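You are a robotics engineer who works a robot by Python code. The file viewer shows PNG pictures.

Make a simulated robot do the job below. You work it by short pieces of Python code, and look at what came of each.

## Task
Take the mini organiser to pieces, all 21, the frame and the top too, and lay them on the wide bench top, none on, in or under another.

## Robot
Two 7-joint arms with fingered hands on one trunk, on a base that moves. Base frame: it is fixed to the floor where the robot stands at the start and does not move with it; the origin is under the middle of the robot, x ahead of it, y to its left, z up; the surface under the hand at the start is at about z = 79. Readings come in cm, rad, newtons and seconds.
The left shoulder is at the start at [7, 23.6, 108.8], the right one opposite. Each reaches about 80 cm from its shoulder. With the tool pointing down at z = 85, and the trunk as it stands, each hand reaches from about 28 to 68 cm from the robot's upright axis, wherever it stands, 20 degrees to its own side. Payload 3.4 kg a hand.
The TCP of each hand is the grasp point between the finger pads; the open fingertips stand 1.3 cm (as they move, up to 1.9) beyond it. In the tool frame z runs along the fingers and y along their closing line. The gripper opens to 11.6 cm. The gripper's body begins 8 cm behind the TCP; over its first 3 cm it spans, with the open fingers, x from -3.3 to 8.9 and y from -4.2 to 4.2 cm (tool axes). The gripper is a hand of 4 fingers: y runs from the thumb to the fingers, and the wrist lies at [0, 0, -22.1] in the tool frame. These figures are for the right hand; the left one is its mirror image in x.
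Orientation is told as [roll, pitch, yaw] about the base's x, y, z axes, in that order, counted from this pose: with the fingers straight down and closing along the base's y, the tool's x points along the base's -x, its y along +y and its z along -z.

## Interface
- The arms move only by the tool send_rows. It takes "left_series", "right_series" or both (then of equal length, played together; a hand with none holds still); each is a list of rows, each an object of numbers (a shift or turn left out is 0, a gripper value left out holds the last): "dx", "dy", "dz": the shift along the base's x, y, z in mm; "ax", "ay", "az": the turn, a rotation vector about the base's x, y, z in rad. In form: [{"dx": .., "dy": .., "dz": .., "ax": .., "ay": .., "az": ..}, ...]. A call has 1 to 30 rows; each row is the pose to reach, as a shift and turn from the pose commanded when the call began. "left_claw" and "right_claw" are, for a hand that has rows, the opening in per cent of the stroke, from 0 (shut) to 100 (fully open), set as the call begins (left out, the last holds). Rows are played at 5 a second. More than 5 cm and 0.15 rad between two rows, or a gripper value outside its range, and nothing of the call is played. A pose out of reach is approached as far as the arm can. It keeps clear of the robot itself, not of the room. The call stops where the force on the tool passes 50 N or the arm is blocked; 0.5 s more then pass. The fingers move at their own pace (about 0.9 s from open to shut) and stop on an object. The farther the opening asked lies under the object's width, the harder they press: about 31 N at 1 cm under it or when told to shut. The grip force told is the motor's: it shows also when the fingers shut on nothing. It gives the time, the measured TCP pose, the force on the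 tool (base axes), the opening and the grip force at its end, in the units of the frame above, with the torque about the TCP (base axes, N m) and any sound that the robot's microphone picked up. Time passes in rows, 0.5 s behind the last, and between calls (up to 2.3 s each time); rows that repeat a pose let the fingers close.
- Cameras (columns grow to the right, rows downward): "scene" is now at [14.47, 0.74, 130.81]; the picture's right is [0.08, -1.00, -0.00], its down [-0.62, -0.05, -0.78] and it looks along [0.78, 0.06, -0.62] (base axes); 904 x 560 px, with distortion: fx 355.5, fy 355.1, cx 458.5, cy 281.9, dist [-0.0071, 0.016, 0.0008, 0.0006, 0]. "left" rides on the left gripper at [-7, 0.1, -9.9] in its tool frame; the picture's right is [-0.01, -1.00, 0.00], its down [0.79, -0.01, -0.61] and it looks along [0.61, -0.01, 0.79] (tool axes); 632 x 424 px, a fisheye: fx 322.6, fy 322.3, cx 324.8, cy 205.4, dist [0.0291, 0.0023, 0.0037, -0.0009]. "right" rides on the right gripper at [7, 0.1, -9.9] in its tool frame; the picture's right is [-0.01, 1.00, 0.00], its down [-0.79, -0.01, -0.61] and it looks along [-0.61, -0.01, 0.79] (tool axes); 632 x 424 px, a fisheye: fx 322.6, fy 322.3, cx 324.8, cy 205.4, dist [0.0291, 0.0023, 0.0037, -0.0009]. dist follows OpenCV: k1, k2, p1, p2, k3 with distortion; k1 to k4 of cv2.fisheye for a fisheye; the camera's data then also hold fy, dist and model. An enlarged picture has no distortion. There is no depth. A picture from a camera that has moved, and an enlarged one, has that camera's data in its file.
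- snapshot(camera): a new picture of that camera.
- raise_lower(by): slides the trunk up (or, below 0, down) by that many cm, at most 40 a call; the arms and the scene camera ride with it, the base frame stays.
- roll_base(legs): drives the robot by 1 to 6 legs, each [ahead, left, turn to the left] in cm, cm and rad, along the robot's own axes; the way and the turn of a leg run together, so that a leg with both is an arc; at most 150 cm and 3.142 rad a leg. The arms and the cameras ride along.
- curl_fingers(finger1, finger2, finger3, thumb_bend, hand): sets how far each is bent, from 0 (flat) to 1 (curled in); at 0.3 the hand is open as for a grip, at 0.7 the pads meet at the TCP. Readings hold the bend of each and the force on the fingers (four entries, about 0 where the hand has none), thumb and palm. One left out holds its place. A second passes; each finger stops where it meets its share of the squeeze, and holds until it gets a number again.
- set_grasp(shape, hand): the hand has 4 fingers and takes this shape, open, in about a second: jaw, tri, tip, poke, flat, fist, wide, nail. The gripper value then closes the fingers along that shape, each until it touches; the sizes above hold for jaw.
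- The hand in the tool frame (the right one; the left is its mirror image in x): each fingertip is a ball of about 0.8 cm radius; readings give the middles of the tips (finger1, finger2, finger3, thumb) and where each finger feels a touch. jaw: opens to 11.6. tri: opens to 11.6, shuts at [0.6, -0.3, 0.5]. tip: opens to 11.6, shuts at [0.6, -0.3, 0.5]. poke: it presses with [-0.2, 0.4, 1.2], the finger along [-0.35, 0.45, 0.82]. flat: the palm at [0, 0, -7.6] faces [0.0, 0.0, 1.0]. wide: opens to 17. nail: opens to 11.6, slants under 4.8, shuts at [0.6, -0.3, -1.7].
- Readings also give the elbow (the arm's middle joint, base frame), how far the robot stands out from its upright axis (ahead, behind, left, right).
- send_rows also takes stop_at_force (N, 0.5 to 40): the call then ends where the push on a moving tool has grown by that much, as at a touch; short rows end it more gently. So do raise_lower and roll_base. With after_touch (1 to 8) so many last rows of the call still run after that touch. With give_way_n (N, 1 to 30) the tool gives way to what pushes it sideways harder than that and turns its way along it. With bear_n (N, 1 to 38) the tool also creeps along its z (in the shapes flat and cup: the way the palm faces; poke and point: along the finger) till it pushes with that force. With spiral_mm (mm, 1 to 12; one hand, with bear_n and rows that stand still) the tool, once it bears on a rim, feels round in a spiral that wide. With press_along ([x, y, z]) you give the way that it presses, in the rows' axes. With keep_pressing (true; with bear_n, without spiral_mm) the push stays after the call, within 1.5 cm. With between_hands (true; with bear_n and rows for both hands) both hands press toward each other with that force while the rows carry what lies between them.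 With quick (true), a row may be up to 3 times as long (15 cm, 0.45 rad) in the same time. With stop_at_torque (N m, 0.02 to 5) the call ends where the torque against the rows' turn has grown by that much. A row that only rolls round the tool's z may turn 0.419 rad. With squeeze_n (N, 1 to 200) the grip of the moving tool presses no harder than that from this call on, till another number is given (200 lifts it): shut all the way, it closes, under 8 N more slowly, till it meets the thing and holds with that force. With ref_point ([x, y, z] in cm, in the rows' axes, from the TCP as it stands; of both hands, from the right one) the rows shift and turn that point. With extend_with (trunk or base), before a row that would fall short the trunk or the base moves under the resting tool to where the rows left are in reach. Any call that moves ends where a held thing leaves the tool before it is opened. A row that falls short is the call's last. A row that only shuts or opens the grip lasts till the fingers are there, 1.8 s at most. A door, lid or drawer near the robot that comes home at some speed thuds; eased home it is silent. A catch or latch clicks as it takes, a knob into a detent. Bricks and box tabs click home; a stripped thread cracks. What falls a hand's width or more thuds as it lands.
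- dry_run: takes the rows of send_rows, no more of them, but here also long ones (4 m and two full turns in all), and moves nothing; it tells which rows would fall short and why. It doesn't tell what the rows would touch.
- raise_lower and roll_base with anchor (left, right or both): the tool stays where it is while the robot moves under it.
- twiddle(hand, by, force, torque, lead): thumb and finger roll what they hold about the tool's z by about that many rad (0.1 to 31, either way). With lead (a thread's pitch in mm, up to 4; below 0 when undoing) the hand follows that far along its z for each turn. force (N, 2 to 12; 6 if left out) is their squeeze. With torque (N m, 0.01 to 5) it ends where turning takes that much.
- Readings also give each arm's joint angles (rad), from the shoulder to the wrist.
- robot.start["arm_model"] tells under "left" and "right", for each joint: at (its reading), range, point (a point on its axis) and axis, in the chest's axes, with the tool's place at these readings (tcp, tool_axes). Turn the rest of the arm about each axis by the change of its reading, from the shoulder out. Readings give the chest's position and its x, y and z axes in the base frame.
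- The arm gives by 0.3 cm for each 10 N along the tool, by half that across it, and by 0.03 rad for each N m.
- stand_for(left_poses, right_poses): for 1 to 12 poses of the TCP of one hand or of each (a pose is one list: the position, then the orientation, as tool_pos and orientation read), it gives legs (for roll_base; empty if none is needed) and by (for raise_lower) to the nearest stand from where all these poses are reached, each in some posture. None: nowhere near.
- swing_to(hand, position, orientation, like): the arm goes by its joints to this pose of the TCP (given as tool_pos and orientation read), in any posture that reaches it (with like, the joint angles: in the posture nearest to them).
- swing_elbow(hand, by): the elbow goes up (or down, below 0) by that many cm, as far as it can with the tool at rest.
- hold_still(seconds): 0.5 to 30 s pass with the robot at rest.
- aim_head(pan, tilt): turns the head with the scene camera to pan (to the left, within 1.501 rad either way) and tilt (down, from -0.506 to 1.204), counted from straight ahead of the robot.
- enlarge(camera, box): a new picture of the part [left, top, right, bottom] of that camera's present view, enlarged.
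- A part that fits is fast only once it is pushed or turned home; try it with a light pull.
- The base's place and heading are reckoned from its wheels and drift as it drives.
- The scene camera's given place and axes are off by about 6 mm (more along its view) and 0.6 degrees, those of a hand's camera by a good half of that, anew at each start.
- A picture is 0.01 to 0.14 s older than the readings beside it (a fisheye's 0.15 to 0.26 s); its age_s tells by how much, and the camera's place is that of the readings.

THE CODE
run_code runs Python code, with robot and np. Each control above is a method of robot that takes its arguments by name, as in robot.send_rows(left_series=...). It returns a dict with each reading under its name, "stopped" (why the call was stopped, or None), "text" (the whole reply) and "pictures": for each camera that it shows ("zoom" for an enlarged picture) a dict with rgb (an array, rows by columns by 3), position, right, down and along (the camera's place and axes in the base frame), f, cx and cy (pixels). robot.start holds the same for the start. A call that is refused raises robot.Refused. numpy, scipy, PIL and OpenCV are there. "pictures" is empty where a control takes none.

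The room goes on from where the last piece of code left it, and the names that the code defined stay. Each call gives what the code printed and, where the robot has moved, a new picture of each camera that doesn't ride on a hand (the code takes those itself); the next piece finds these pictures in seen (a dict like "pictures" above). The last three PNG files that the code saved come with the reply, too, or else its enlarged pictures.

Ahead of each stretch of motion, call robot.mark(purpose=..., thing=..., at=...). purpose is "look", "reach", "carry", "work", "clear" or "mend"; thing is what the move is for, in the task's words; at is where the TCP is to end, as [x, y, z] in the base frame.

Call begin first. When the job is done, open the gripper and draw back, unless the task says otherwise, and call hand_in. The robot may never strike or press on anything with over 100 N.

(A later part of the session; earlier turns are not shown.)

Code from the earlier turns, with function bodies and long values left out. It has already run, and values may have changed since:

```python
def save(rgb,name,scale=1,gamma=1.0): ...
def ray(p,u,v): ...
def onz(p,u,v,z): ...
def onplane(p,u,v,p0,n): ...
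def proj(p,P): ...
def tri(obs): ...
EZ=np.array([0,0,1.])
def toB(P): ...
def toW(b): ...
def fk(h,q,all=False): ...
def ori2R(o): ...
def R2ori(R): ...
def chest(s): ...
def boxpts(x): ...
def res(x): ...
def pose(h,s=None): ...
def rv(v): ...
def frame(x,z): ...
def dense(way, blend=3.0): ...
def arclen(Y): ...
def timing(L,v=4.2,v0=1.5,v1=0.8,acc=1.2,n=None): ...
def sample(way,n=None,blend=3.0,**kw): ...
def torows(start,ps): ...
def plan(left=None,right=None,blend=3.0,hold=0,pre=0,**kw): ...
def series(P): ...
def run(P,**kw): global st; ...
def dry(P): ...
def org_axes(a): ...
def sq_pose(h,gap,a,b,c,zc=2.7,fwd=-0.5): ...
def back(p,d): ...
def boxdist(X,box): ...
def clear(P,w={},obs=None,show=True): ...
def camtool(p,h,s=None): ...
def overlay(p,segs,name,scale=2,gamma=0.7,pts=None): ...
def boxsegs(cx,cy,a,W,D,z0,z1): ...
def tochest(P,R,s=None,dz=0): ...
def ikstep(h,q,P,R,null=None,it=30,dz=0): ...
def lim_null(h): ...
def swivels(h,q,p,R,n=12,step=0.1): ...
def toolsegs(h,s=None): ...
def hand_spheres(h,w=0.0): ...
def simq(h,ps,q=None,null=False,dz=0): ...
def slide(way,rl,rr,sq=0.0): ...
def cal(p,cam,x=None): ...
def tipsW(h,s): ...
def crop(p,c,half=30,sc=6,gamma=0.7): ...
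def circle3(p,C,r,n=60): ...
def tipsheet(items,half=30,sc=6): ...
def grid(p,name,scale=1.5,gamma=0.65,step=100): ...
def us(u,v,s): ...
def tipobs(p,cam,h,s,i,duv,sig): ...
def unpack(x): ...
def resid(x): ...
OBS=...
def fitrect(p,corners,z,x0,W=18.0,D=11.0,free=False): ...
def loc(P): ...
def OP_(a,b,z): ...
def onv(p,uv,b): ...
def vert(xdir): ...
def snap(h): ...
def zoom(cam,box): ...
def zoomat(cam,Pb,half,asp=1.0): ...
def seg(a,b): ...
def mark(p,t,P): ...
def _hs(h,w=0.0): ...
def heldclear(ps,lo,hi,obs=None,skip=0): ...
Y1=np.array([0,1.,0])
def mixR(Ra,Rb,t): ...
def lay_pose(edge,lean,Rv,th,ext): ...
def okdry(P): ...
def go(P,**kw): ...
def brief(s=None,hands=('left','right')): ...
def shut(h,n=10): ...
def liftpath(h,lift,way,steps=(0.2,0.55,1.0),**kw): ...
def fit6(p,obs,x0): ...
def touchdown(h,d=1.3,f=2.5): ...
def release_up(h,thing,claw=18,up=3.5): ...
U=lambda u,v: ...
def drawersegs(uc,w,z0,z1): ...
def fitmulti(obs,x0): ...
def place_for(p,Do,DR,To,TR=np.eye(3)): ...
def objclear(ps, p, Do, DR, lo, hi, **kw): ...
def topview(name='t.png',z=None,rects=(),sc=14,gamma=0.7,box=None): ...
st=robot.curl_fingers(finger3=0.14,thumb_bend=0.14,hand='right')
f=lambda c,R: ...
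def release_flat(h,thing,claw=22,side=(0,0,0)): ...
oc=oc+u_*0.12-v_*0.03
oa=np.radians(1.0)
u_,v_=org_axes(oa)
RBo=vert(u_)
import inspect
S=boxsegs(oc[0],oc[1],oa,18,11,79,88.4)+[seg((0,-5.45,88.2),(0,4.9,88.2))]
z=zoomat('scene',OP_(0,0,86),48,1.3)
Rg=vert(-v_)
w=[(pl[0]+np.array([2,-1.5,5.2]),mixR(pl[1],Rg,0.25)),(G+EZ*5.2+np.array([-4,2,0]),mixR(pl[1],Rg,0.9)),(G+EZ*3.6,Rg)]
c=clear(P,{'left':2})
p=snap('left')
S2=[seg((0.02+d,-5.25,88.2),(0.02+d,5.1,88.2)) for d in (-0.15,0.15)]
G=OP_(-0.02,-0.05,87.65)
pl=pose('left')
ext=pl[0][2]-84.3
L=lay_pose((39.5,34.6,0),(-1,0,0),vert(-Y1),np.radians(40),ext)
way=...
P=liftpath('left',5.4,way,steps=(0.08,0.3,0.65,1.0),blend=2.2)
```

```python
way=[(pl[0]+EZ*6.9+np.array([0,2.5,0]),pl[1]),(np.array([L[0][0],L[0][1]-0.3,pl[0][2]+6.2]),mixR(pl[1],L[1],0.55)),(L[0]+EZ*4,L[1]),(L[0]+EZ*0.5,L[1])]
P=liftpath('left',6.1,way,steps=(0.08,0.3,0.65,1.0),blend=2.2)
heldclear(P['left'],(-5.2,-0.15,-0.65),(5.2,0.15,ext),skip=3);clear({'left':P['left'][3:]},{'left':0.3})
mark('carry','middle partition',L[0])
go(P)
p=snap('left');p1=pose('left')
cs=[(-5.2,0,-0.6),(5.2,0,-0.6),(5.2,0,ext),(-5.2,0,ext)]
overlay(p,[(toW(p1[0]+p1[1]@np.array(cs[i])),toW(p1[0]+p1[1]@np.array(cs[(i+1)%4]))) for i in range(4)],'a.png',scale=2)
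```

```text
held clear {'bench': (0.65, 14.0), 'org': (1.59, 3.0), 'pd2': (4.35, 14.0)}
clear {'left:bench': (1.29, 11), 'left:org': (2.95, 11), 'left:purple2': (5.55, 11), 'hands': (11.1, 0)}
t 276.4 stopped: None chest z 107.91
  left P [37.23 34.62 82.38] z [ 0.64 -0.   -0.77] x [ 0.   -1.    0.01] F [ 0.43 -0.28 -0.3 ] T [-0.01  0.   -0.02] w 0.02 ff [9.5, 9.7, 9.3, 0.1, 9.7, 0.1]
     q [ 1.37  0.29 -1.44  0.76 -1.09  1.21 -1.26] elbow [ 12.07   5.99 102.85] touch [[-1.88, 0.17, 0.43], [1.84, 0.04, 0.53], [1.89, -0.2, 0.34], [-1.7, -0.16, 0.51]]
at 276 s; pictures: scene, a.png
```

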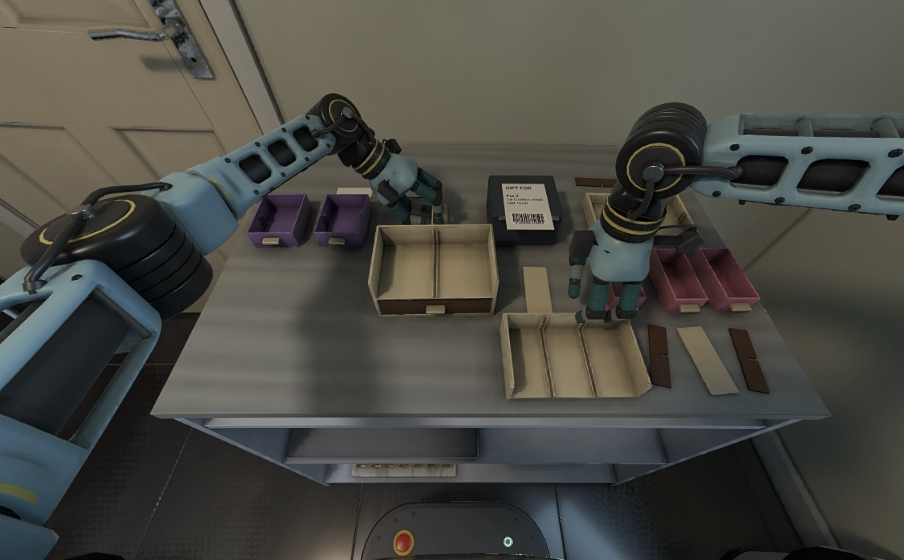

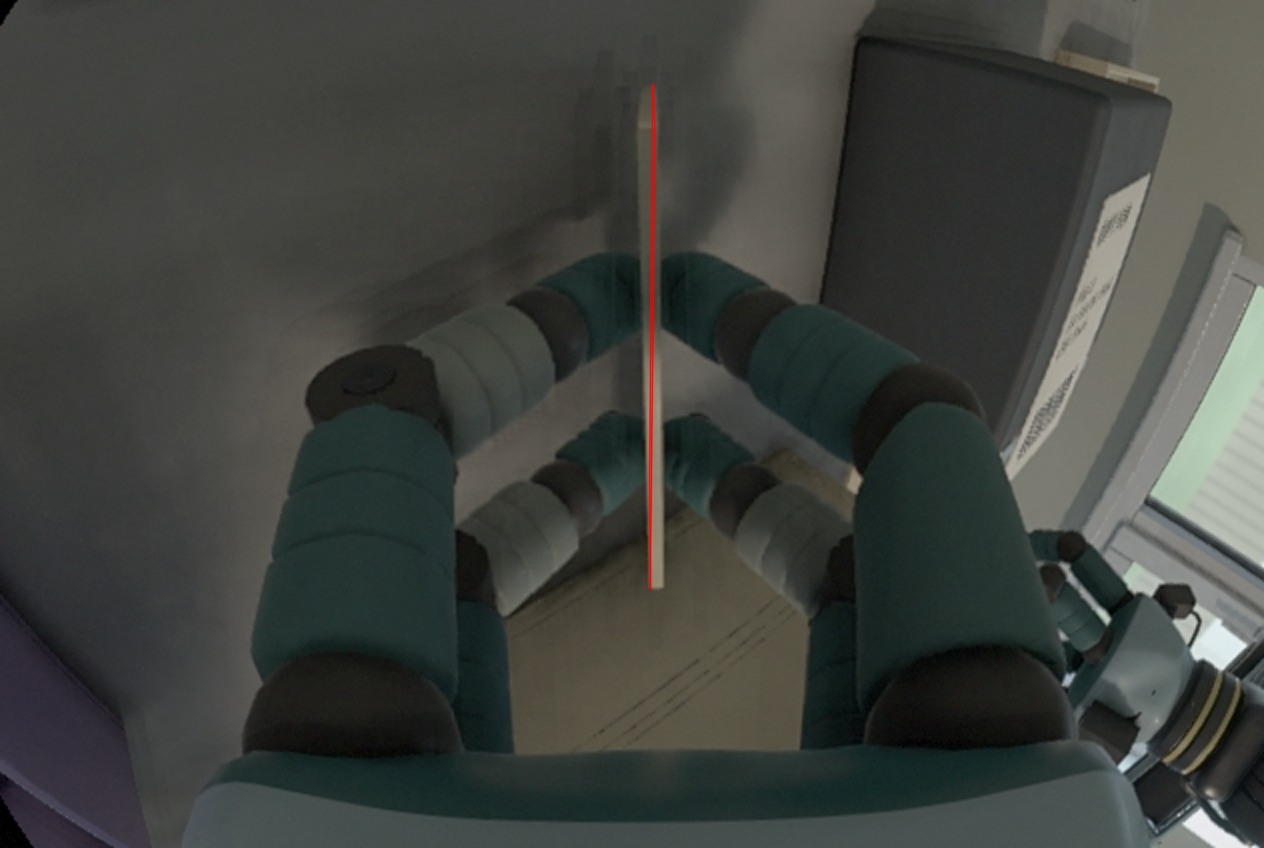

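```python
touchdown('left',0.6,2.0)
release_flat('left','middle partition',claw=10)
p=snap('left');overlay(p,[],'a.png',scale=2)
topview()
```

```text
t 277.4 stopped: None chest z 107.91
  left P [37.25 34.48 81.8 ] z [ 0.64 -0.   -0.77] x [ 0.   -1.    0.01] F [-0.36  0.46  0.  ] T [-0.02 -0.    0.01] w 0.02 ff [9.4, 9.6, 9.3, 0.0, 9.8, 0.0]
     q [ 1.36  0.29 -1.44  0.76 -1.09  1.2  -1.27] elbow [ 12.19   5.86 102.58] touch [[-1.83, 0.18, 0.45], [1.78, 0.06, 0.5], [1.93, -0.23, 0.37], [-1.8, -0.13, 0.51]]
touch height 2.799999999999997
clear {'left:bench': (0.53, 0), 'left:org': (2.74, 0), 'left:purple2': (3.94, 2), 'hands': (22.9, 0)}
t 278.8 stopped: None chest z 107.91
  left P [34.02 34.52 85.92] z [ 0.64  0.   -0.77] x [ 0.01 -1.    0.  ] F [-0.49  0.94 -0.4 ] T [-0.02 -0.    0.02] w 1.67 ff [0.1, 0.0, 0.0, 0.0, 0.0, 0.0]
     q [ 1.42  0.4  -1.42  0.85 -1.09  1.27 -1.23] elbow [  9.57   5.48 104.41] touch None
at 279 s; pictures: scene, a.png, t.png
```

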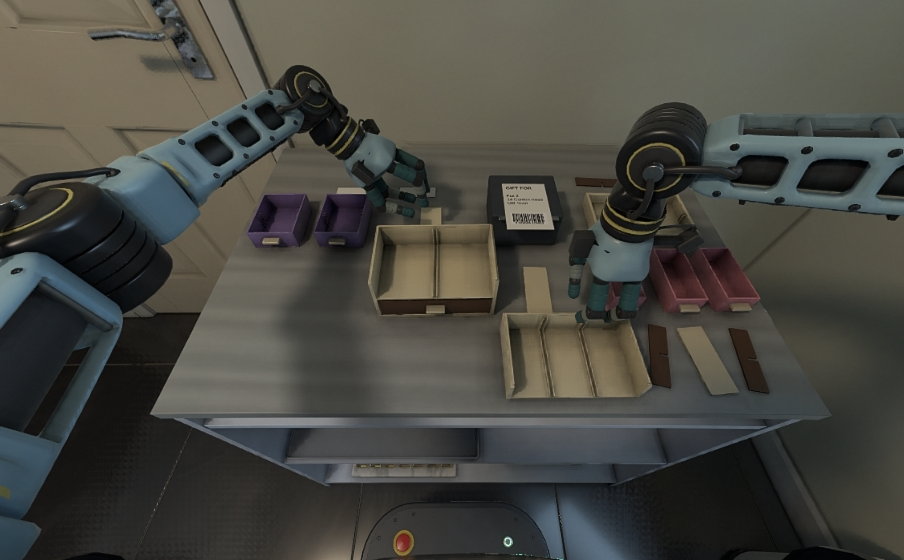

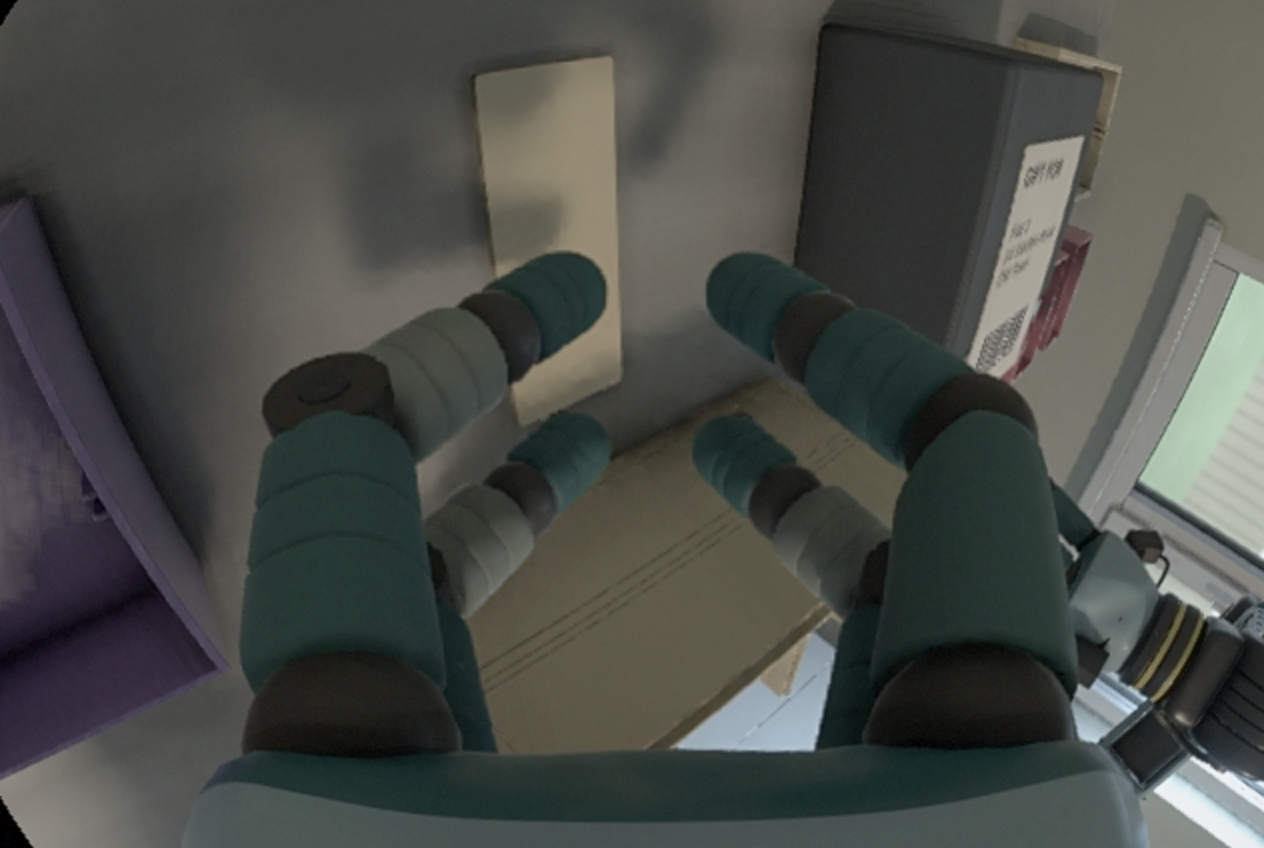

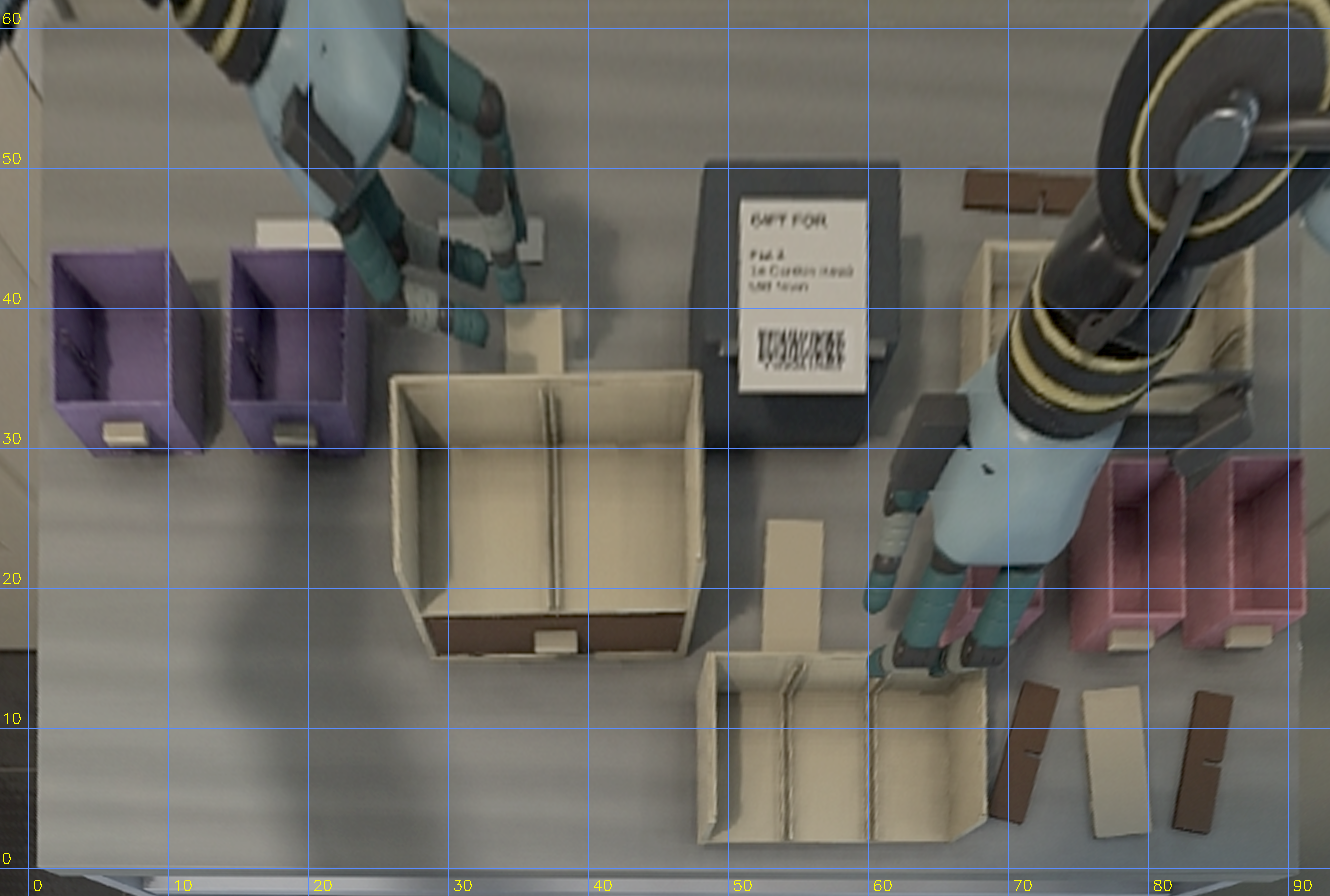

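```python
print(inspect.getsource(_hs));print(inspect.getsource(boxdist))
OBS['part3']=(36.1,34.8,0,4.1,10.5,79.0,79.3)
z=zoomat('scene',OP_(0,-2,83),50,1.3)
S=boxsegs(oc[0],oc[1],oa,18,11,79,88.4)+[seg((-9,-5.5,83.7),(9,-5.5,83.7))]
overlay(z,S,'a.png',scale=1.5)
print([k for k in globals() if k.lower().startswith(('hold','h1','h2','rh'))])
```

```text
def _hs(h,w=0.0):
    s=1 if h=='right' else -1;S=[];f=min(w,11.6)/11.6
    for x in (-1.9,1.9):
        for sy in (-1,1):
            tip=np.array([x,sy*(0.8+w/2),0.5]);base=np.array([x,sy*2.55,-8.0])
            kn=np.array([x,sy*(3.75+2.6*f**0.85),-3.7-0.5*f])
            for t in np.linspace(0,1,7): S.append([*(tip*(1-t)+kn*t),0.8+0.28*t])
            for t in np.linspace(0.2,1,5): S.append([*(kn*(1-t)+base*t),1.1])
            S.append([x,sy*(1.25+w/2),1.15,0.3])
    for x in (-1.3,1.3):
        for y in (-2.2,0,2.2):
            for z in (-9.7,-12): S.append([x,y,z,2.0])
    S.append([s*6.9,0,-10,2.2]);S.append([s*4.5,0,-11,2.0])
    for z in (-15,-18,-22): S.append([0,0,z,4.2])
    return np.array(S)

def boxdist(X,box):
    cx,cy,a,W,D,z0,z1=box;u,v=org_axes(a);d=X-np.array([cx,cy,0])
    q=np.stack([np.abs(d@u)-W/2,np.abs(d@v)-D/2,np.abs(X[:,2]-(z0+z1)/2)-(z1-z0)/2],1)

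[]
at 279 s; pictures: a.png
```

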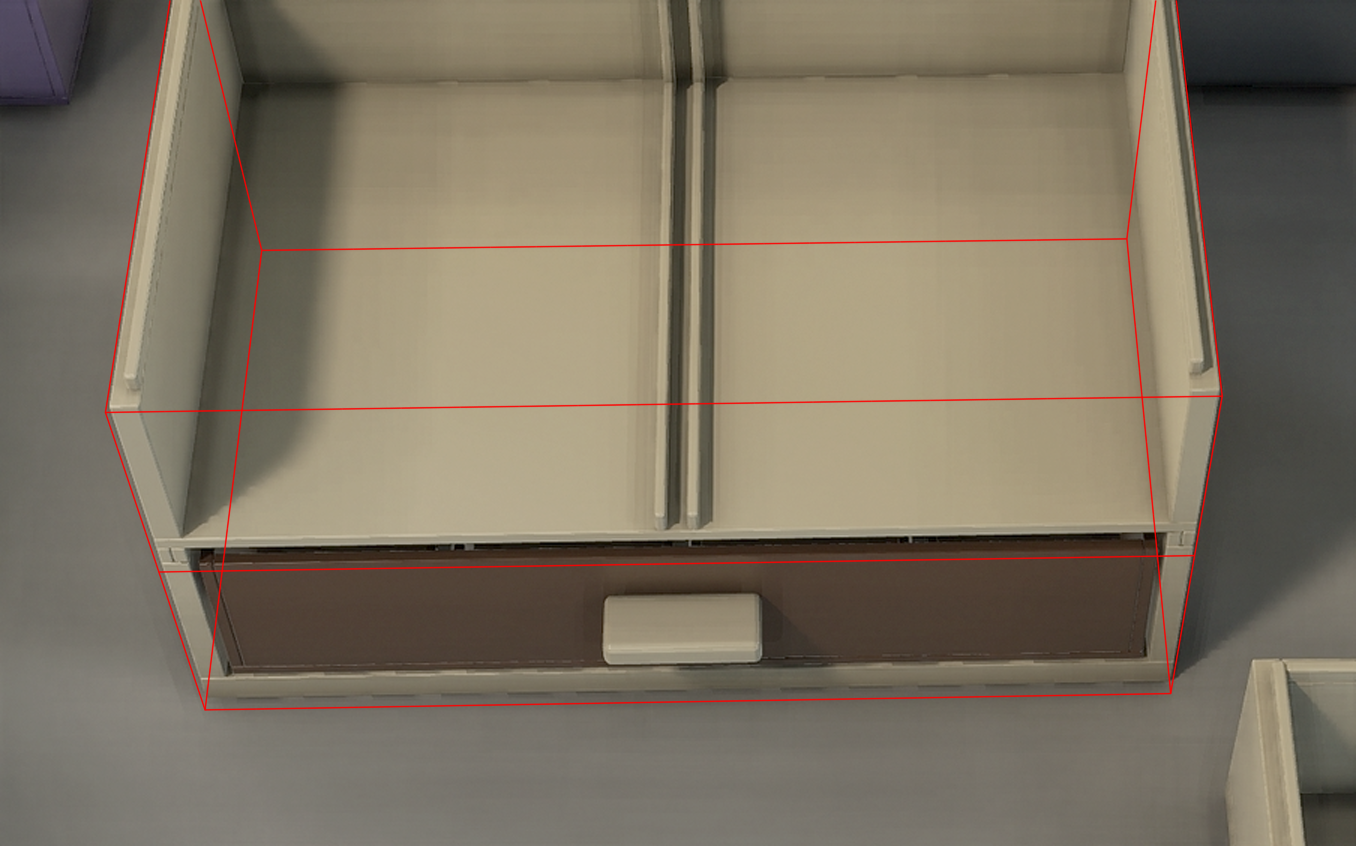

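```python
_hs0=_hs if '_hs0' not in globals() else _hs0
def _hs(h,w=0.0):
    S=_hs0(h,min(w,11.6)).copy()
    if w>11.6:
        a=np.radians(20)*(w-11.6)/5.4
        for i in range(52):
            sy=np.sign(S[i,1]);y=abs(S[i,1])-2.55;zz=S[i,2]+8
            S[i,1]=sy*(2.55+y*np.cos(a)+zz*np.sin(a));S[i,2]=-8+zz*np.cos(a)-y*np.sin(a)
    return S
print(_hs('left',17)[[0,6,13,19]])
oc_=oc.copy();oc=oc_+v_*0.1
OBS['org']=(oc[0],oc[1],oa,18,11,79.0,88.8)
t=np.radians(30);zt=u_*np.cos(t)-EZ*np.sin(t);xt=u_*np.sin(t)+EZ*np.cos(t)
RH=frame(xt,zt);HP=OP_(-6.9,0,83.2)
GR=OP_(0,5.2,87.7)
pl=pose('left');pr=pose('right')
wl=[(pl[0]+np.array([-2.5,-0.5,7.5]),mixR(pl[1],RH,0.12)),(OP_(-14.5,7,93),mixR(pl[1],RH,0.62)),(HP-zt*8.5+EZ*0.8,RH),(HP-zt*3.2,RH)]
wr=[(pr[0]+np.array([-1,0.5,6]),mixR(pr[1],RBo,0.3)),(GR+EZ*5.5+np.array([6,-3,0]),RBo),(GR+EZ*3.8,RBo)]
P=plan(left=wl,right=wr,blend=3,v1=0.8)
print(len(P['left']));clear(P,{'left':17,'right':2.8});dry(P)
clear({'left':[(HP,RH)],'right':[(GR,RBo)]},{'left':17,'right':2.8})
Q,m,EL,E=simq('left',P['left']+[(HP,RH)]);print(Q[-1],m.min(0),EL[-1],E.max())
Q,m,EL,E=simq('right',P['right']+[(GR,RBo)]);print(Q[-1],m.min(0),EL[-1],E.max())
for a,R in P['left']: print(a,R[:,2],R[:,0])
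```

```text
[[-1.9  -9.26 -1.4   0.8 ]
 [-1.9  -7.42 -5.73  1.08]
 [-1.9   9.26 -1.4   0.8 ]
 [-1.9   7.42 -5.73  1.08]]
17
clear {'left:bench': (2.62, 16), 'left:org': (2.94, 16), 'left:purple2': (0.27, 0), 'right:label': (5.45, 9), 'right:org': (1.25, 16), 'right:pink3': (4.66, 0), 'right:st3': (2.26, 0), 'hands': (7.5, 16)}
DRY 17 rows: every row is in reach
left fingertips at the last pose, as now bent (base frame): [[67.6, -5.7, 82.9], [68.2, -7.5, 86.2], [71.3, -6.2, 86.3], [70.7, -4.5, 82.9]]
right fingertips at the last pose, as now bent (base frame): [[76.5, -15.0, 91.0], [75.0, -11.5, 91.0], [78.9, -9.9, 91.0], [80.2, -13.3, 91.1]]
clear {'left:bench': (1.02, 0), 'left:org': (1.39, 0), 'left:purple2': (1.33, 0), 'left:part3': (5.4, 0), 'right:org': (-2.55, 0), 'hands': (4.2, 0)}
[ 1.2   1.03 -1.51  1.68 -0.71  0.86  0.14] [1.45 0.8  1.05 0.79 1.8  0.58 1.81] [ -4.37  -5.02 102.04] 0.000526001152436992
[ 1.81 -0.03 -1.91  1.02 -1.18  1.41  0.96] [0.88 0.37 0.53 0.49 1.59 0.52 1.93] [ 61.24   6.24 113.53] 0.001222444408843714
[33.39 34.39 87.79] [ 0.65 -0.01 -0.76] [ 0.04 -1.    0.04]
[32.43 34.2  90.69] [ 0.66 -0.02 -0.75] [ 0.08 -0.99  0.1 ]
[31.02 33.54 93.19] [ 0.68 -0.03 -0.74] [ 0.15 -0.97  0.19]
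[29.71 32.46 93.33] [ 0.7  -0.05 -0.72] [ 0.23 -0.93  0.28]
[28.42 31.34 93.26] [ 0.72 -0.06 -0.7 ] [ 0.29 -0.88  0.37]
[27.12 30.22 93.2 ] [ 0.74 -0.06 -0.67] [ 0.35 -0.82  0.46]
[25.83 29.11 93.13] [ 0.76 -0.07 -0.65] [ 0.4  -0.74  0.54]
[24.54 27.99 93.07] [ 0.78 -0.06 -0.63] [ 0.44 -0.65  0.61]
[23.5  26.81 92.83] [ 0.79 -0.06 -0.6 ] [ 0.48 -0.56  0.68]
[23.28 25.45 92.05] [ 0.81 -0.05 -0.58] [ 0.5  -0.45  0.74]
[23.36 24.02 91.08] [ 0.83 -0.04 -0.56] [ 0.52 -0.34  0.79]
[23.43 22.58 90.1 ] [ 0.84 -0.02 -0.54] [ 0.52 -0.22  0.83]
[23.5  21.26 89.2 ] [ 0.86 -0.01 -0.52] [ 0.51 -0.11  0.85]
[24.11 20.18 88.05] [ 0.86  0.01 -0.5 ] [ 0.5  -0.02  0.86]
[25.9  19.89 86.5 ] [ 0.87  0.02 -0.5 ] [0.5  0.01 0.87]
[27.29 19.92 85.45] [ 0.87  0.02 -0.5 ] [0.5  0.01 0.87]
[28.16 19.93 84.8 ] [ 0.87  0.02 -0.5 ] [0.5  0.01 0.87]
at 279 s; pictures: scene
```

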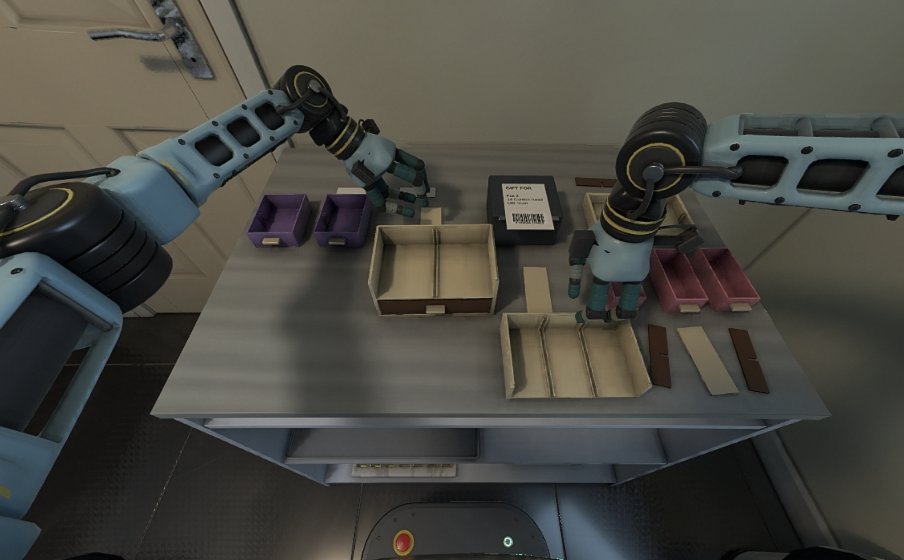

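```python
wl=[(pl[0]+np.array([1.0,0,8.0]),mixR(pl[1],RH,0.08)),(OP_(-14.0,7,93.5),mixR(pl[1],RH,0.62)),(HP-zt*8.5+EZ*0.8,RH),(HP-zt*3.2,RH)]
P=plan(left=wl,right=wr,blend=3,v1=0.8,v0=2.2)
ps=[pl]+P['left']
for tt in np.arange(0.1,1.3,0.1):
    k=max(0,(tt-0.36)/0.2);i=int(k);f=k-i
    q=(ps[i][0]*(1-f)+ps[i+1][0]*f,mixR(ps[i][1],ps[i+1][1],f));w_=min(17,1.7+tt*17/0.9)
    c=clear({'left':[q]},{'left':w_},show=False);print(round(tt,1),round(w_,1),{k:v[0] for k,v in c.items()})
print(len(P['left']));clear(P,{'left':17,'right':2.8})
```

```text
0.1 3.6 {'left:bench': 3.78, 'left:org': 5.23, 'left:purple2': 3.66, 'left:part3': 3.82, 'hands': 24.5}
0.2 5.5 {'left:bench': 3.17, 'left:org': 5.23, 'left:purple2': 3.24, 'left:part3': 3.66, 'hands': 23.9}
0.3 7.4 {'left:bench': 2.57, 'left:org': 5.23, 'left:purple2': 2.85, 'left:part3': 3.72, 'hands': 23.2}
0.4 9.3 {'left:bench': 2.47, 'left:org': 5.66, 'left:purple2': 2.89, 'left:part3': 4.19, 'hands': 22.6}
0.5 11.1 {'left:bench': 3.14, 'left:purple2': 3.45, 'left:part3': 5.03, 'hands': 22.1}
0.6 13.0 {'left:bench': 4.28, 'left:org': 5.87, 'left:purple2': 3.78, 'hands': 22.0}
0.7 14.9 {'left:bench': 5.94, 'left:org': 5.6, 'left:purple2': 3.94, 'hands': 21.9}
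0.8 16.8 {'left:org': 5.2, 'left:purple2': 4.08, 'hands': 22.1}
0.9 17 {'left:org': 4.46, 'left:purple2': 4.49, 'hands': 22.6}
1.0 17 {'left:org': 3.84, 'left:purple2': 4.73, 'hands': 23.1}
1.1 17 {'left:org': 3.48, 'left:purple2': 4.57, 'hands': 23.7}
1.2 17 {'left:org': 3.45, 'left:purple2': 4.51, 'hands': 24.4}
17
clear {'left:bench': (2.62, 16), 'left:org': (2.94, 16), 'left:purple2': (0.88, 16), 'right:label': (5.42, 9), 'right:org': (1.25, 16), 'right:pink3': (4.95, 0), 'right:st3': (2.59, 0), 'hands': (7.5, 16)}
at 279 s; pictures: none, as the robot has not moved
```

```python
wl=[(pl[0]+np.array([1.0,0,8.0]),mixR(pl[1],RH,0.08)),(OP_(-14.0,7,93.5),mixR(pl[1],RH,0.62)),(HP-zt*8.0+EZ*1.4,RH),(HP-zt*2.8+EZ*0.6,RH)]
P=plan(left=wl,right=wr,blend=3,v1=0.8,v0=2.2)
clear({h:v[3:] for h,v in P.items()},{'left':15.8,'right':2.8})
mark('reach','base tier (to hold) and middle tier',HP)
go(P,left_claw=93,right_claw=24)
S=boxsegs(oc[0],oc[1],oa,18,11,79,88.4)+[seg((-9,-5.5,83.75),(-9,5.5,83.75))]
p=snap('left');overlay(p,S,'a.png',scale=2,pts=tipsW('left',st))
p2=snap('right');overlay(p2,S+[seg((-8.5,4.95,88.8),(8.5,4.95,88.8))],'b.png',scale=2,pts=tipsW('right',st))
print(st['left_fingertips'],{k:v for k,v in st.items() if 'bend' in k})
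```

```text
clear {'left:bench': (3.02, 13), 'left:org': (2.19, 13), 'left:purple2': (1.57, 13), 'right:label': (5.42, 6), 'right:org': (1.25, 13), 'hands': (6.7, 13)}
t 283.6 stopped: None chest z 107.97
  left P [28.49 19.99 85.31] z [ 0.87  0.02 -0.5 ] x [0.5  0.01 0.87] F [-0.43  0.81  0.3 ] T [-0.   -0.01  0.  ] w 15.86 ff [0.1, 0.0, 0.1, 0.0, 0.0, 0.0]
     q [ 1.25  1.1  -1.52  1.71 -0.68  0.9   0.14] elbow [ -5.38  -6.4  103.73] touch None
  right P [37.61 25.25 91.4 ] z [ 0. -0. -1.] x [1.   0.01 0.  ] F [ 0.5  -0.09 -0.3 ] T [-0.01 -0.02  0.03] w 2.85 ff [0.0, 0.0, 0.0, 0.0, 0.0, 0.1]
     q [ 1.86 -0.01 -1.85  1.02 -1.18  1.49  0.97] elbow [ 61.42   6.09 115.01] touch None
[[-1.96, 8.83, -0.93], [1.89, 8.8, -0.86], [1.89, -8.76, -0.88], [-1.86, -8.78, -0.95]] {'left_bend': [0.06, 0.06, 0.06, 0.2], 'right_bend': [0.61, 0.61, 0.6, 0.6]}
at 284 s; pictures: scene, a.png, b.png
```

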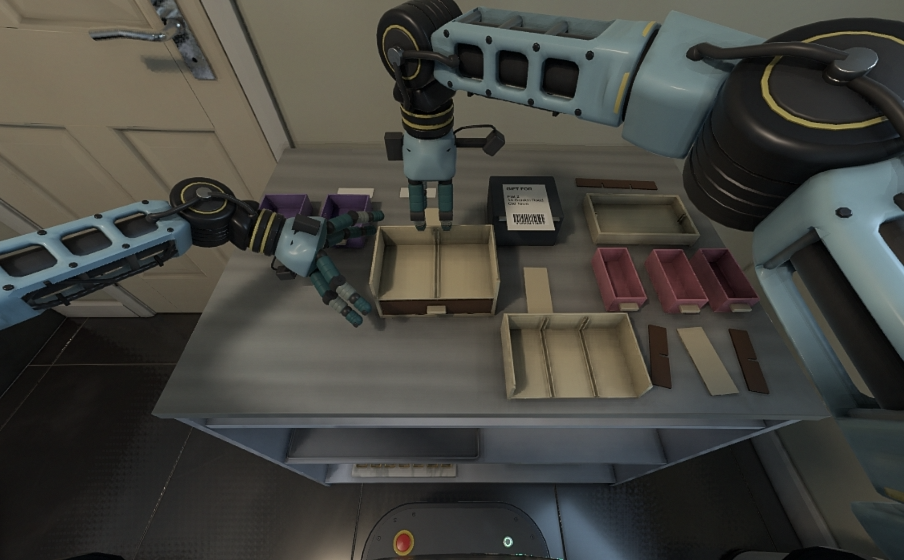

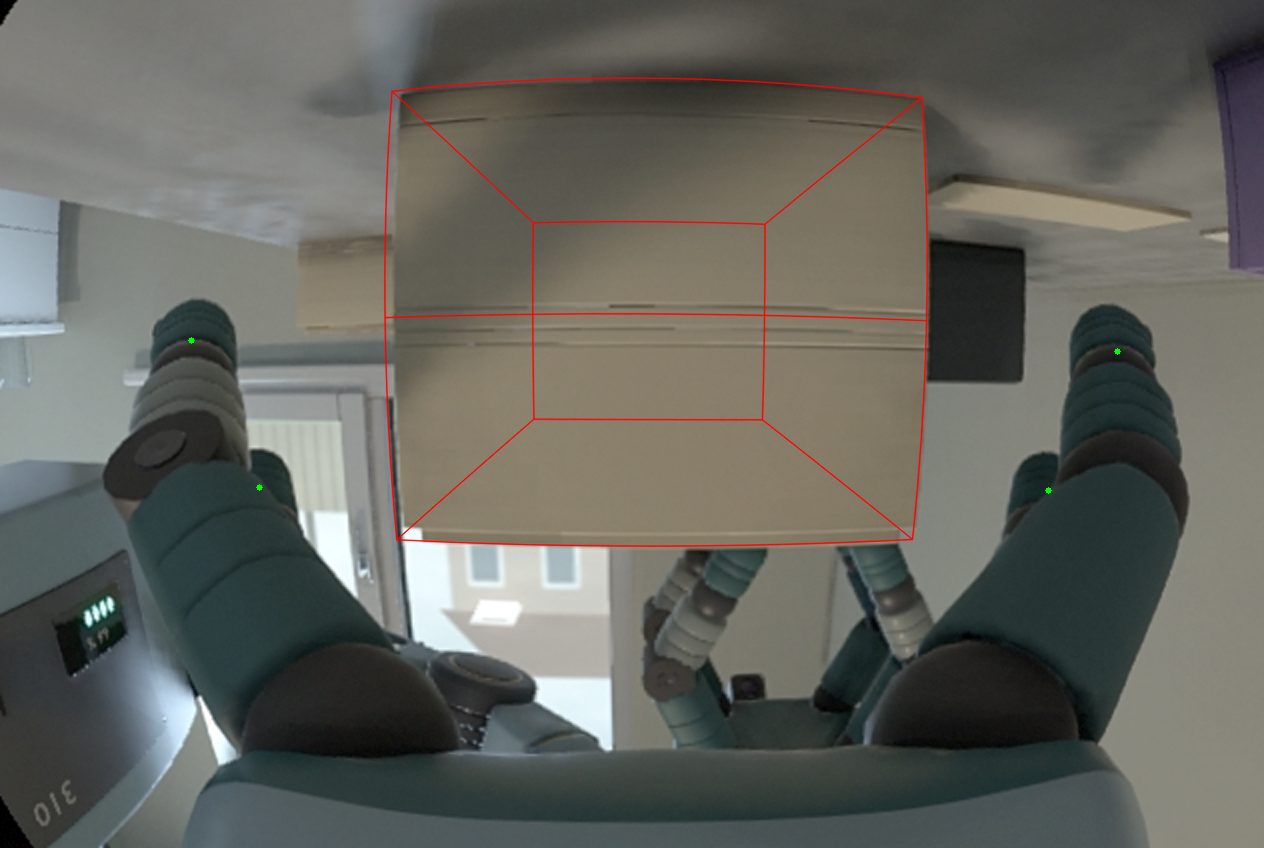

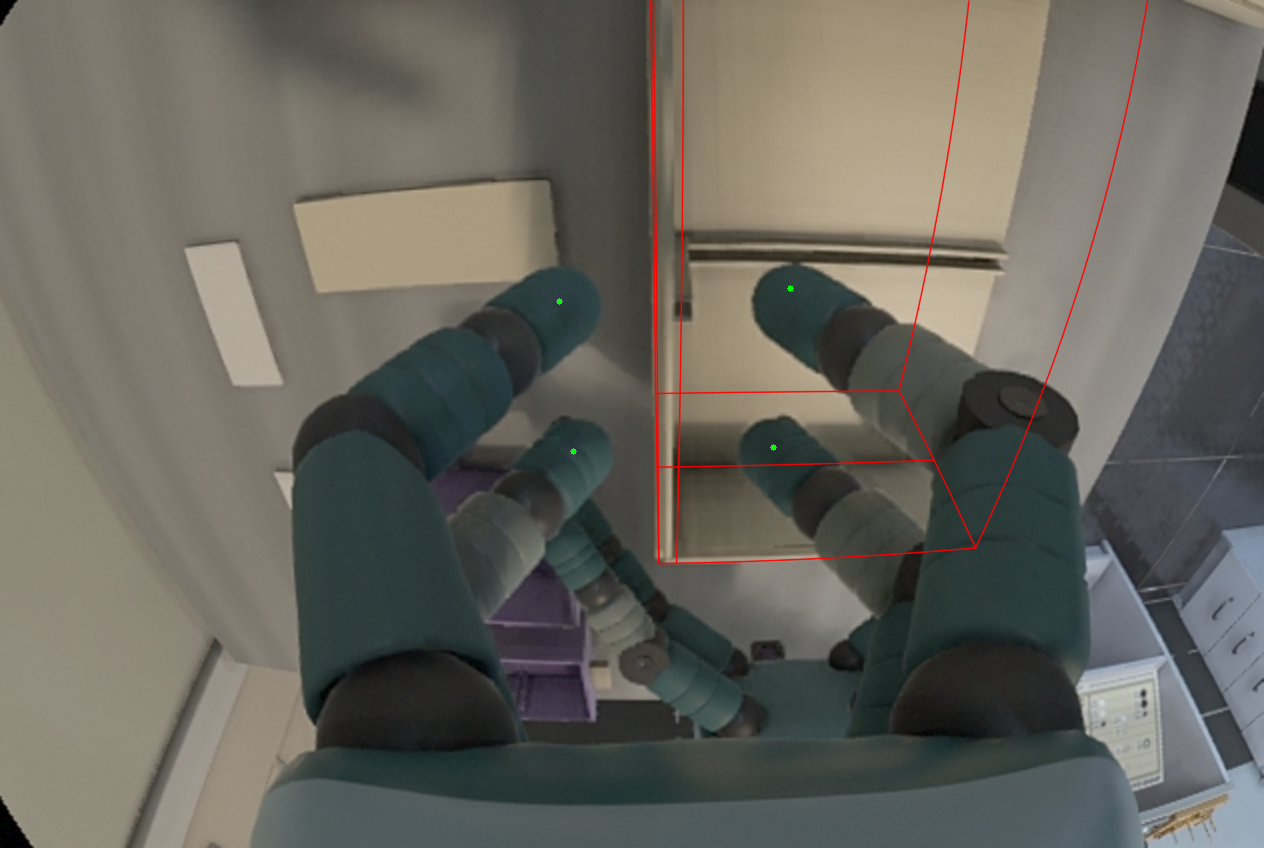

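```python
oc=oc+v_*0.07
HP=OP_(-6.9,0,83.1);GR=OP_(0,5.2,87.6)
pl=pose('left');pr=pose('right')
ts=(0.3,0.6,0.85,1.0)
P={'left':[(pl[0]+(HP-pl[0])*t,mixR(pl[1],RH,t)) for t in ts],'right':[(pr[0]+(GR-pr[0])*t,mixR(pr[1],RBo,t)) for t in ts]}
clear(P,{'left':15.8,'right':2.8})
run(P,stop_at_force=6,squeeze_n=24)
assert st['stopped'] is None
st=robot.curl_fingers(finger1=0.7,thumb_bend=0.7,hand='left');brief(hands=['left'])
print(st['left_fingertips'],st['left_bend'],[loc(x) for x in tipsW('left',st)])
p=snap('left');overlay(p,S,'a.png',scale=2,pts=tipsW('left',st))
```

```text
clear {'left:bench': (0.92, 3), 'left:org': (1.07, 3), 'left:purple2': (1.45, 1), 'left:part3': (4.84, 3), 'right:org': (-2.65, 3), 'hands': (3.8, 3)}
t 285.6 stopped: None chest z 107.97
  left P [31.15 20.01 82.99] z [ 0.86  0.01 -0.5 ] x [0.5  0.01 0.86] F [ 0.62 -0.35  0.  ] T [ 0.02 -0.04  0.02] w 15.86 ff [0.0, 0.0, 0.0, 0.0, 0.1, 0.0]
     q [ 1.22  1.03 -1.54  1.69 -0.71  0.85  0.14] elbow [ -4.44  -5.04 102.36] touch None
  right P [37.92 25.43 87.68] z [ 0. -0. -1.] x [1.   0.01 0.  ] F [ 0.76  0.02 -0.1 ] T [0.01 0.03 0.04] w 2.85 ff [0.1, 0.0, 0.0, 0.0, 0.1, 0.1]
     q [ 1.8  -0.01 -1.88  1.04 -1.22  1.43  0.98] elbow [ 61.49   6.23 113.31] touch None
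t 287.0 stopped: None chest z 107.97
  left P [31.17 19.98 82.97] z [ 0.86  0.   -0.5 ] x [0.5  0.01 0.86] F [ 0.49 -0.94  0.4 ] T [-0.07 -0.02 -0.14] w 10.99 ff [6.1, 0.1, 0.0, 0.0, 5.3, 0.0]
     q [ 1.22  1.02 -1.54  1.69 -0.7   0.85  0.14] elbow [ -4.44  -5.04 102.36] touch [[-1.81, 6.09, -0.68], None, None, [-1.81, -5.02, 0.2]]
[[-1.87, 6.95, 0.25], [1.89, 8.8, -0.86], [1.89, -8.76, -0.88], [-1.88, -5.59, 0.45]] [0.27, 0.06, 0.06, 0.38] [array([-7.46, -7.02, 81.26]), array([-6.55, -8.87, 85.08]), array([-6.38,  8.69, 85.01]), array([-7.16,  5.51, 81.09])]
at 287 s; pictures: scene, a.png
```

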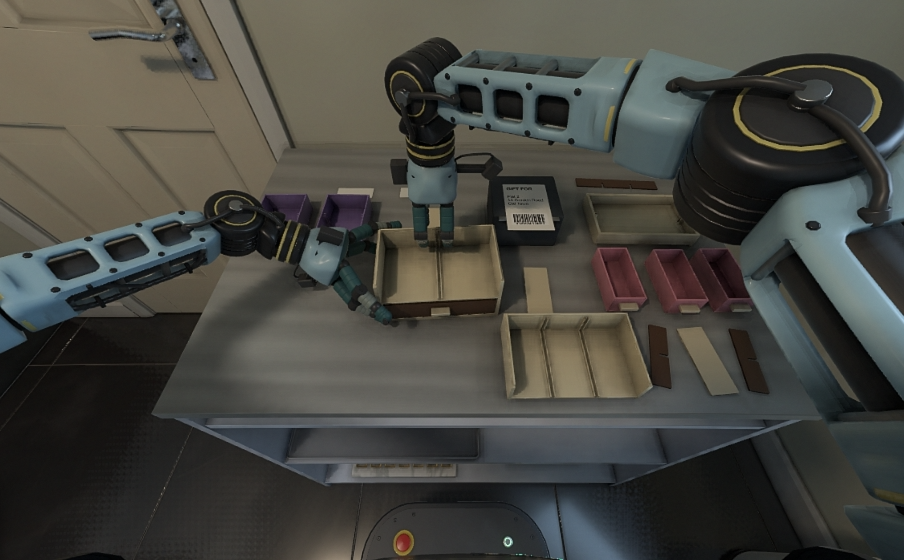

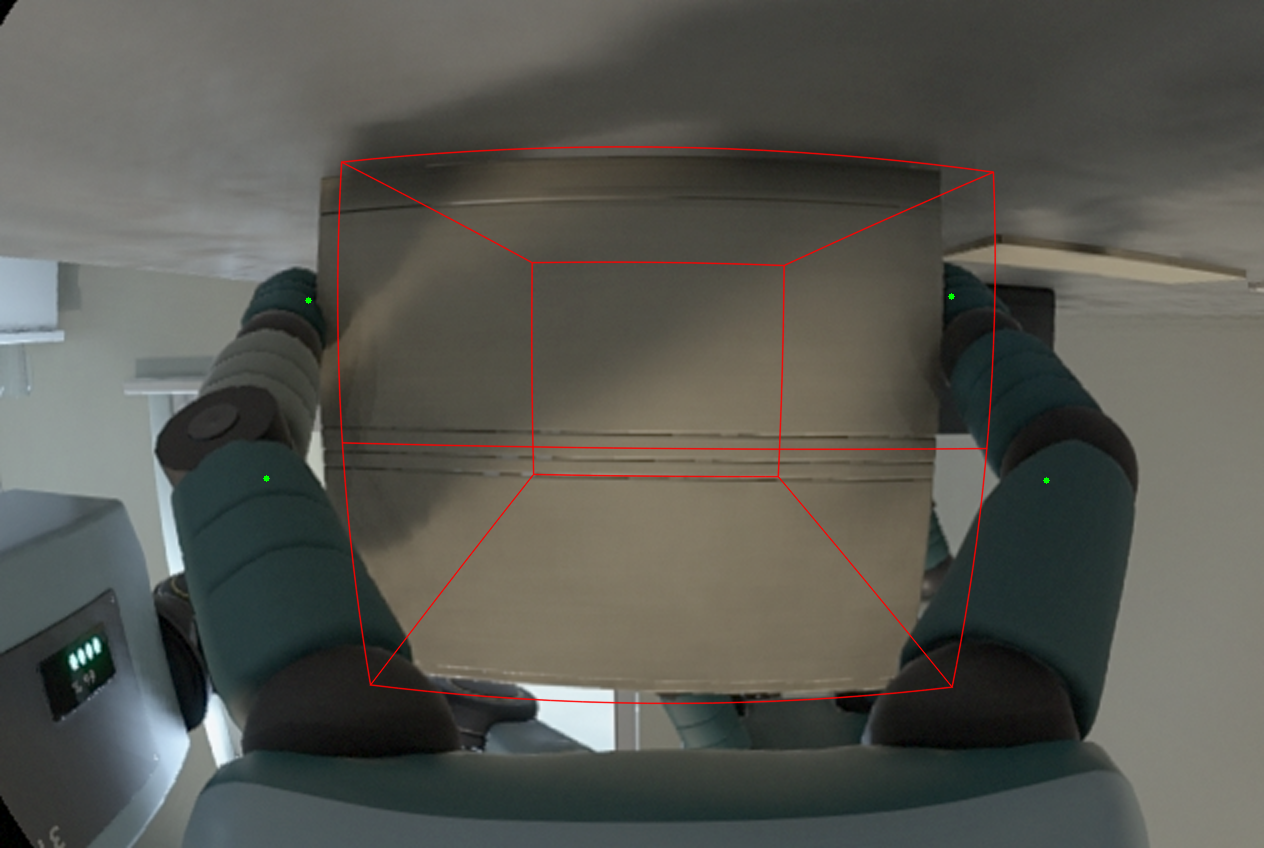

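```python
z=zoomat('scene',OP_(0,-1,85),50,1.3)
overlay(z,[],'a.png',scale=1.5)
p2=snap('right');overlay(p2,[],'b.png',scale=2,pts=tipsW('right',st))
print(st['text'])
```

```text
time: 287.0
left_tool_pos: [70.42, -8.33, 82.97]
left_orientation: [0.009, 1.044, 1.959]
left_force: [-0.7, -0.8, 0.4]
left_mean force: [-0.08, 0.14, 0.09]
left_torque: [-0.04, 0.06, -0.14]
left_gripper_width: 10.99
left_grasp_force: 5.7
left_shape: fingers
left_bend: [0.27, 0.06, 0.06, 0.38]
left_finger forces: [6.1, 0.1, 0.0, 0.0, 5.3, 0.0]
left_fingertips: [[-1.87, 6.95, 0.25], [1.89, 8.8, -0.86], [1.89, -8.76, -0.88], [-1.88, -5.59, 0.45]]
left_touch: [[-1.81, 6.09, -0.68], -, -, [-1.81, -5.02, 0.2]]
left_joint angles: [1.218, 1.025, -1.541, 1.688, -0.705, 0.85, 0.136]
left_elbow: [34.12, 15.68, 102.36]
right_tool_pos: [77.88, -12.5, 87.67]
right_orientation: [0.001, 0.002, 1.959]
right_force: [0.7, -0.1, -0.1]
right_mean force: [-0.01, 0.1, 0.09]
right_torque: [-0.02, 0.0, -0.02]
right_gripper_width: 2.85
right_grasp_force: 0.1
right_shape: jaw
right_bend: [0.61, 0.61, 0.6, 0.6]
right_finger forces: [0.0, 0.0, 0.1, 0.0, 0.0, 0.0]
right_fingertips: [[1.97, 2.16, 0.54], [-1.92, 2.22, 0.5], [-1.97, -2.22, 0.52], [1.77, -2.19, 0.47]]
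right_joint angles: [1.798, -0.012, -1.881, 1.042, -1.215, 1.424, 0.977]
right_elbow: [68.7, -41.58, 113.31]
trunk travel left (down, up): [-58.4, 35.6]
robot x, y, heading: [29.85, -35.21, 0.375]
stands out: [58.9, 26.3, 52.1, 29.4]
chest position: [30.09, -34.62, 107.97]
chest axes: [[0.9303, 0.3667, -0.0031], [-0.3667, 0.9303, -0.0012], [0.0024, 0.0023, 1.0]]
head pan, tilt: [-0.002, 0.93]
at 287 s; pictures: a.png, b.png
```

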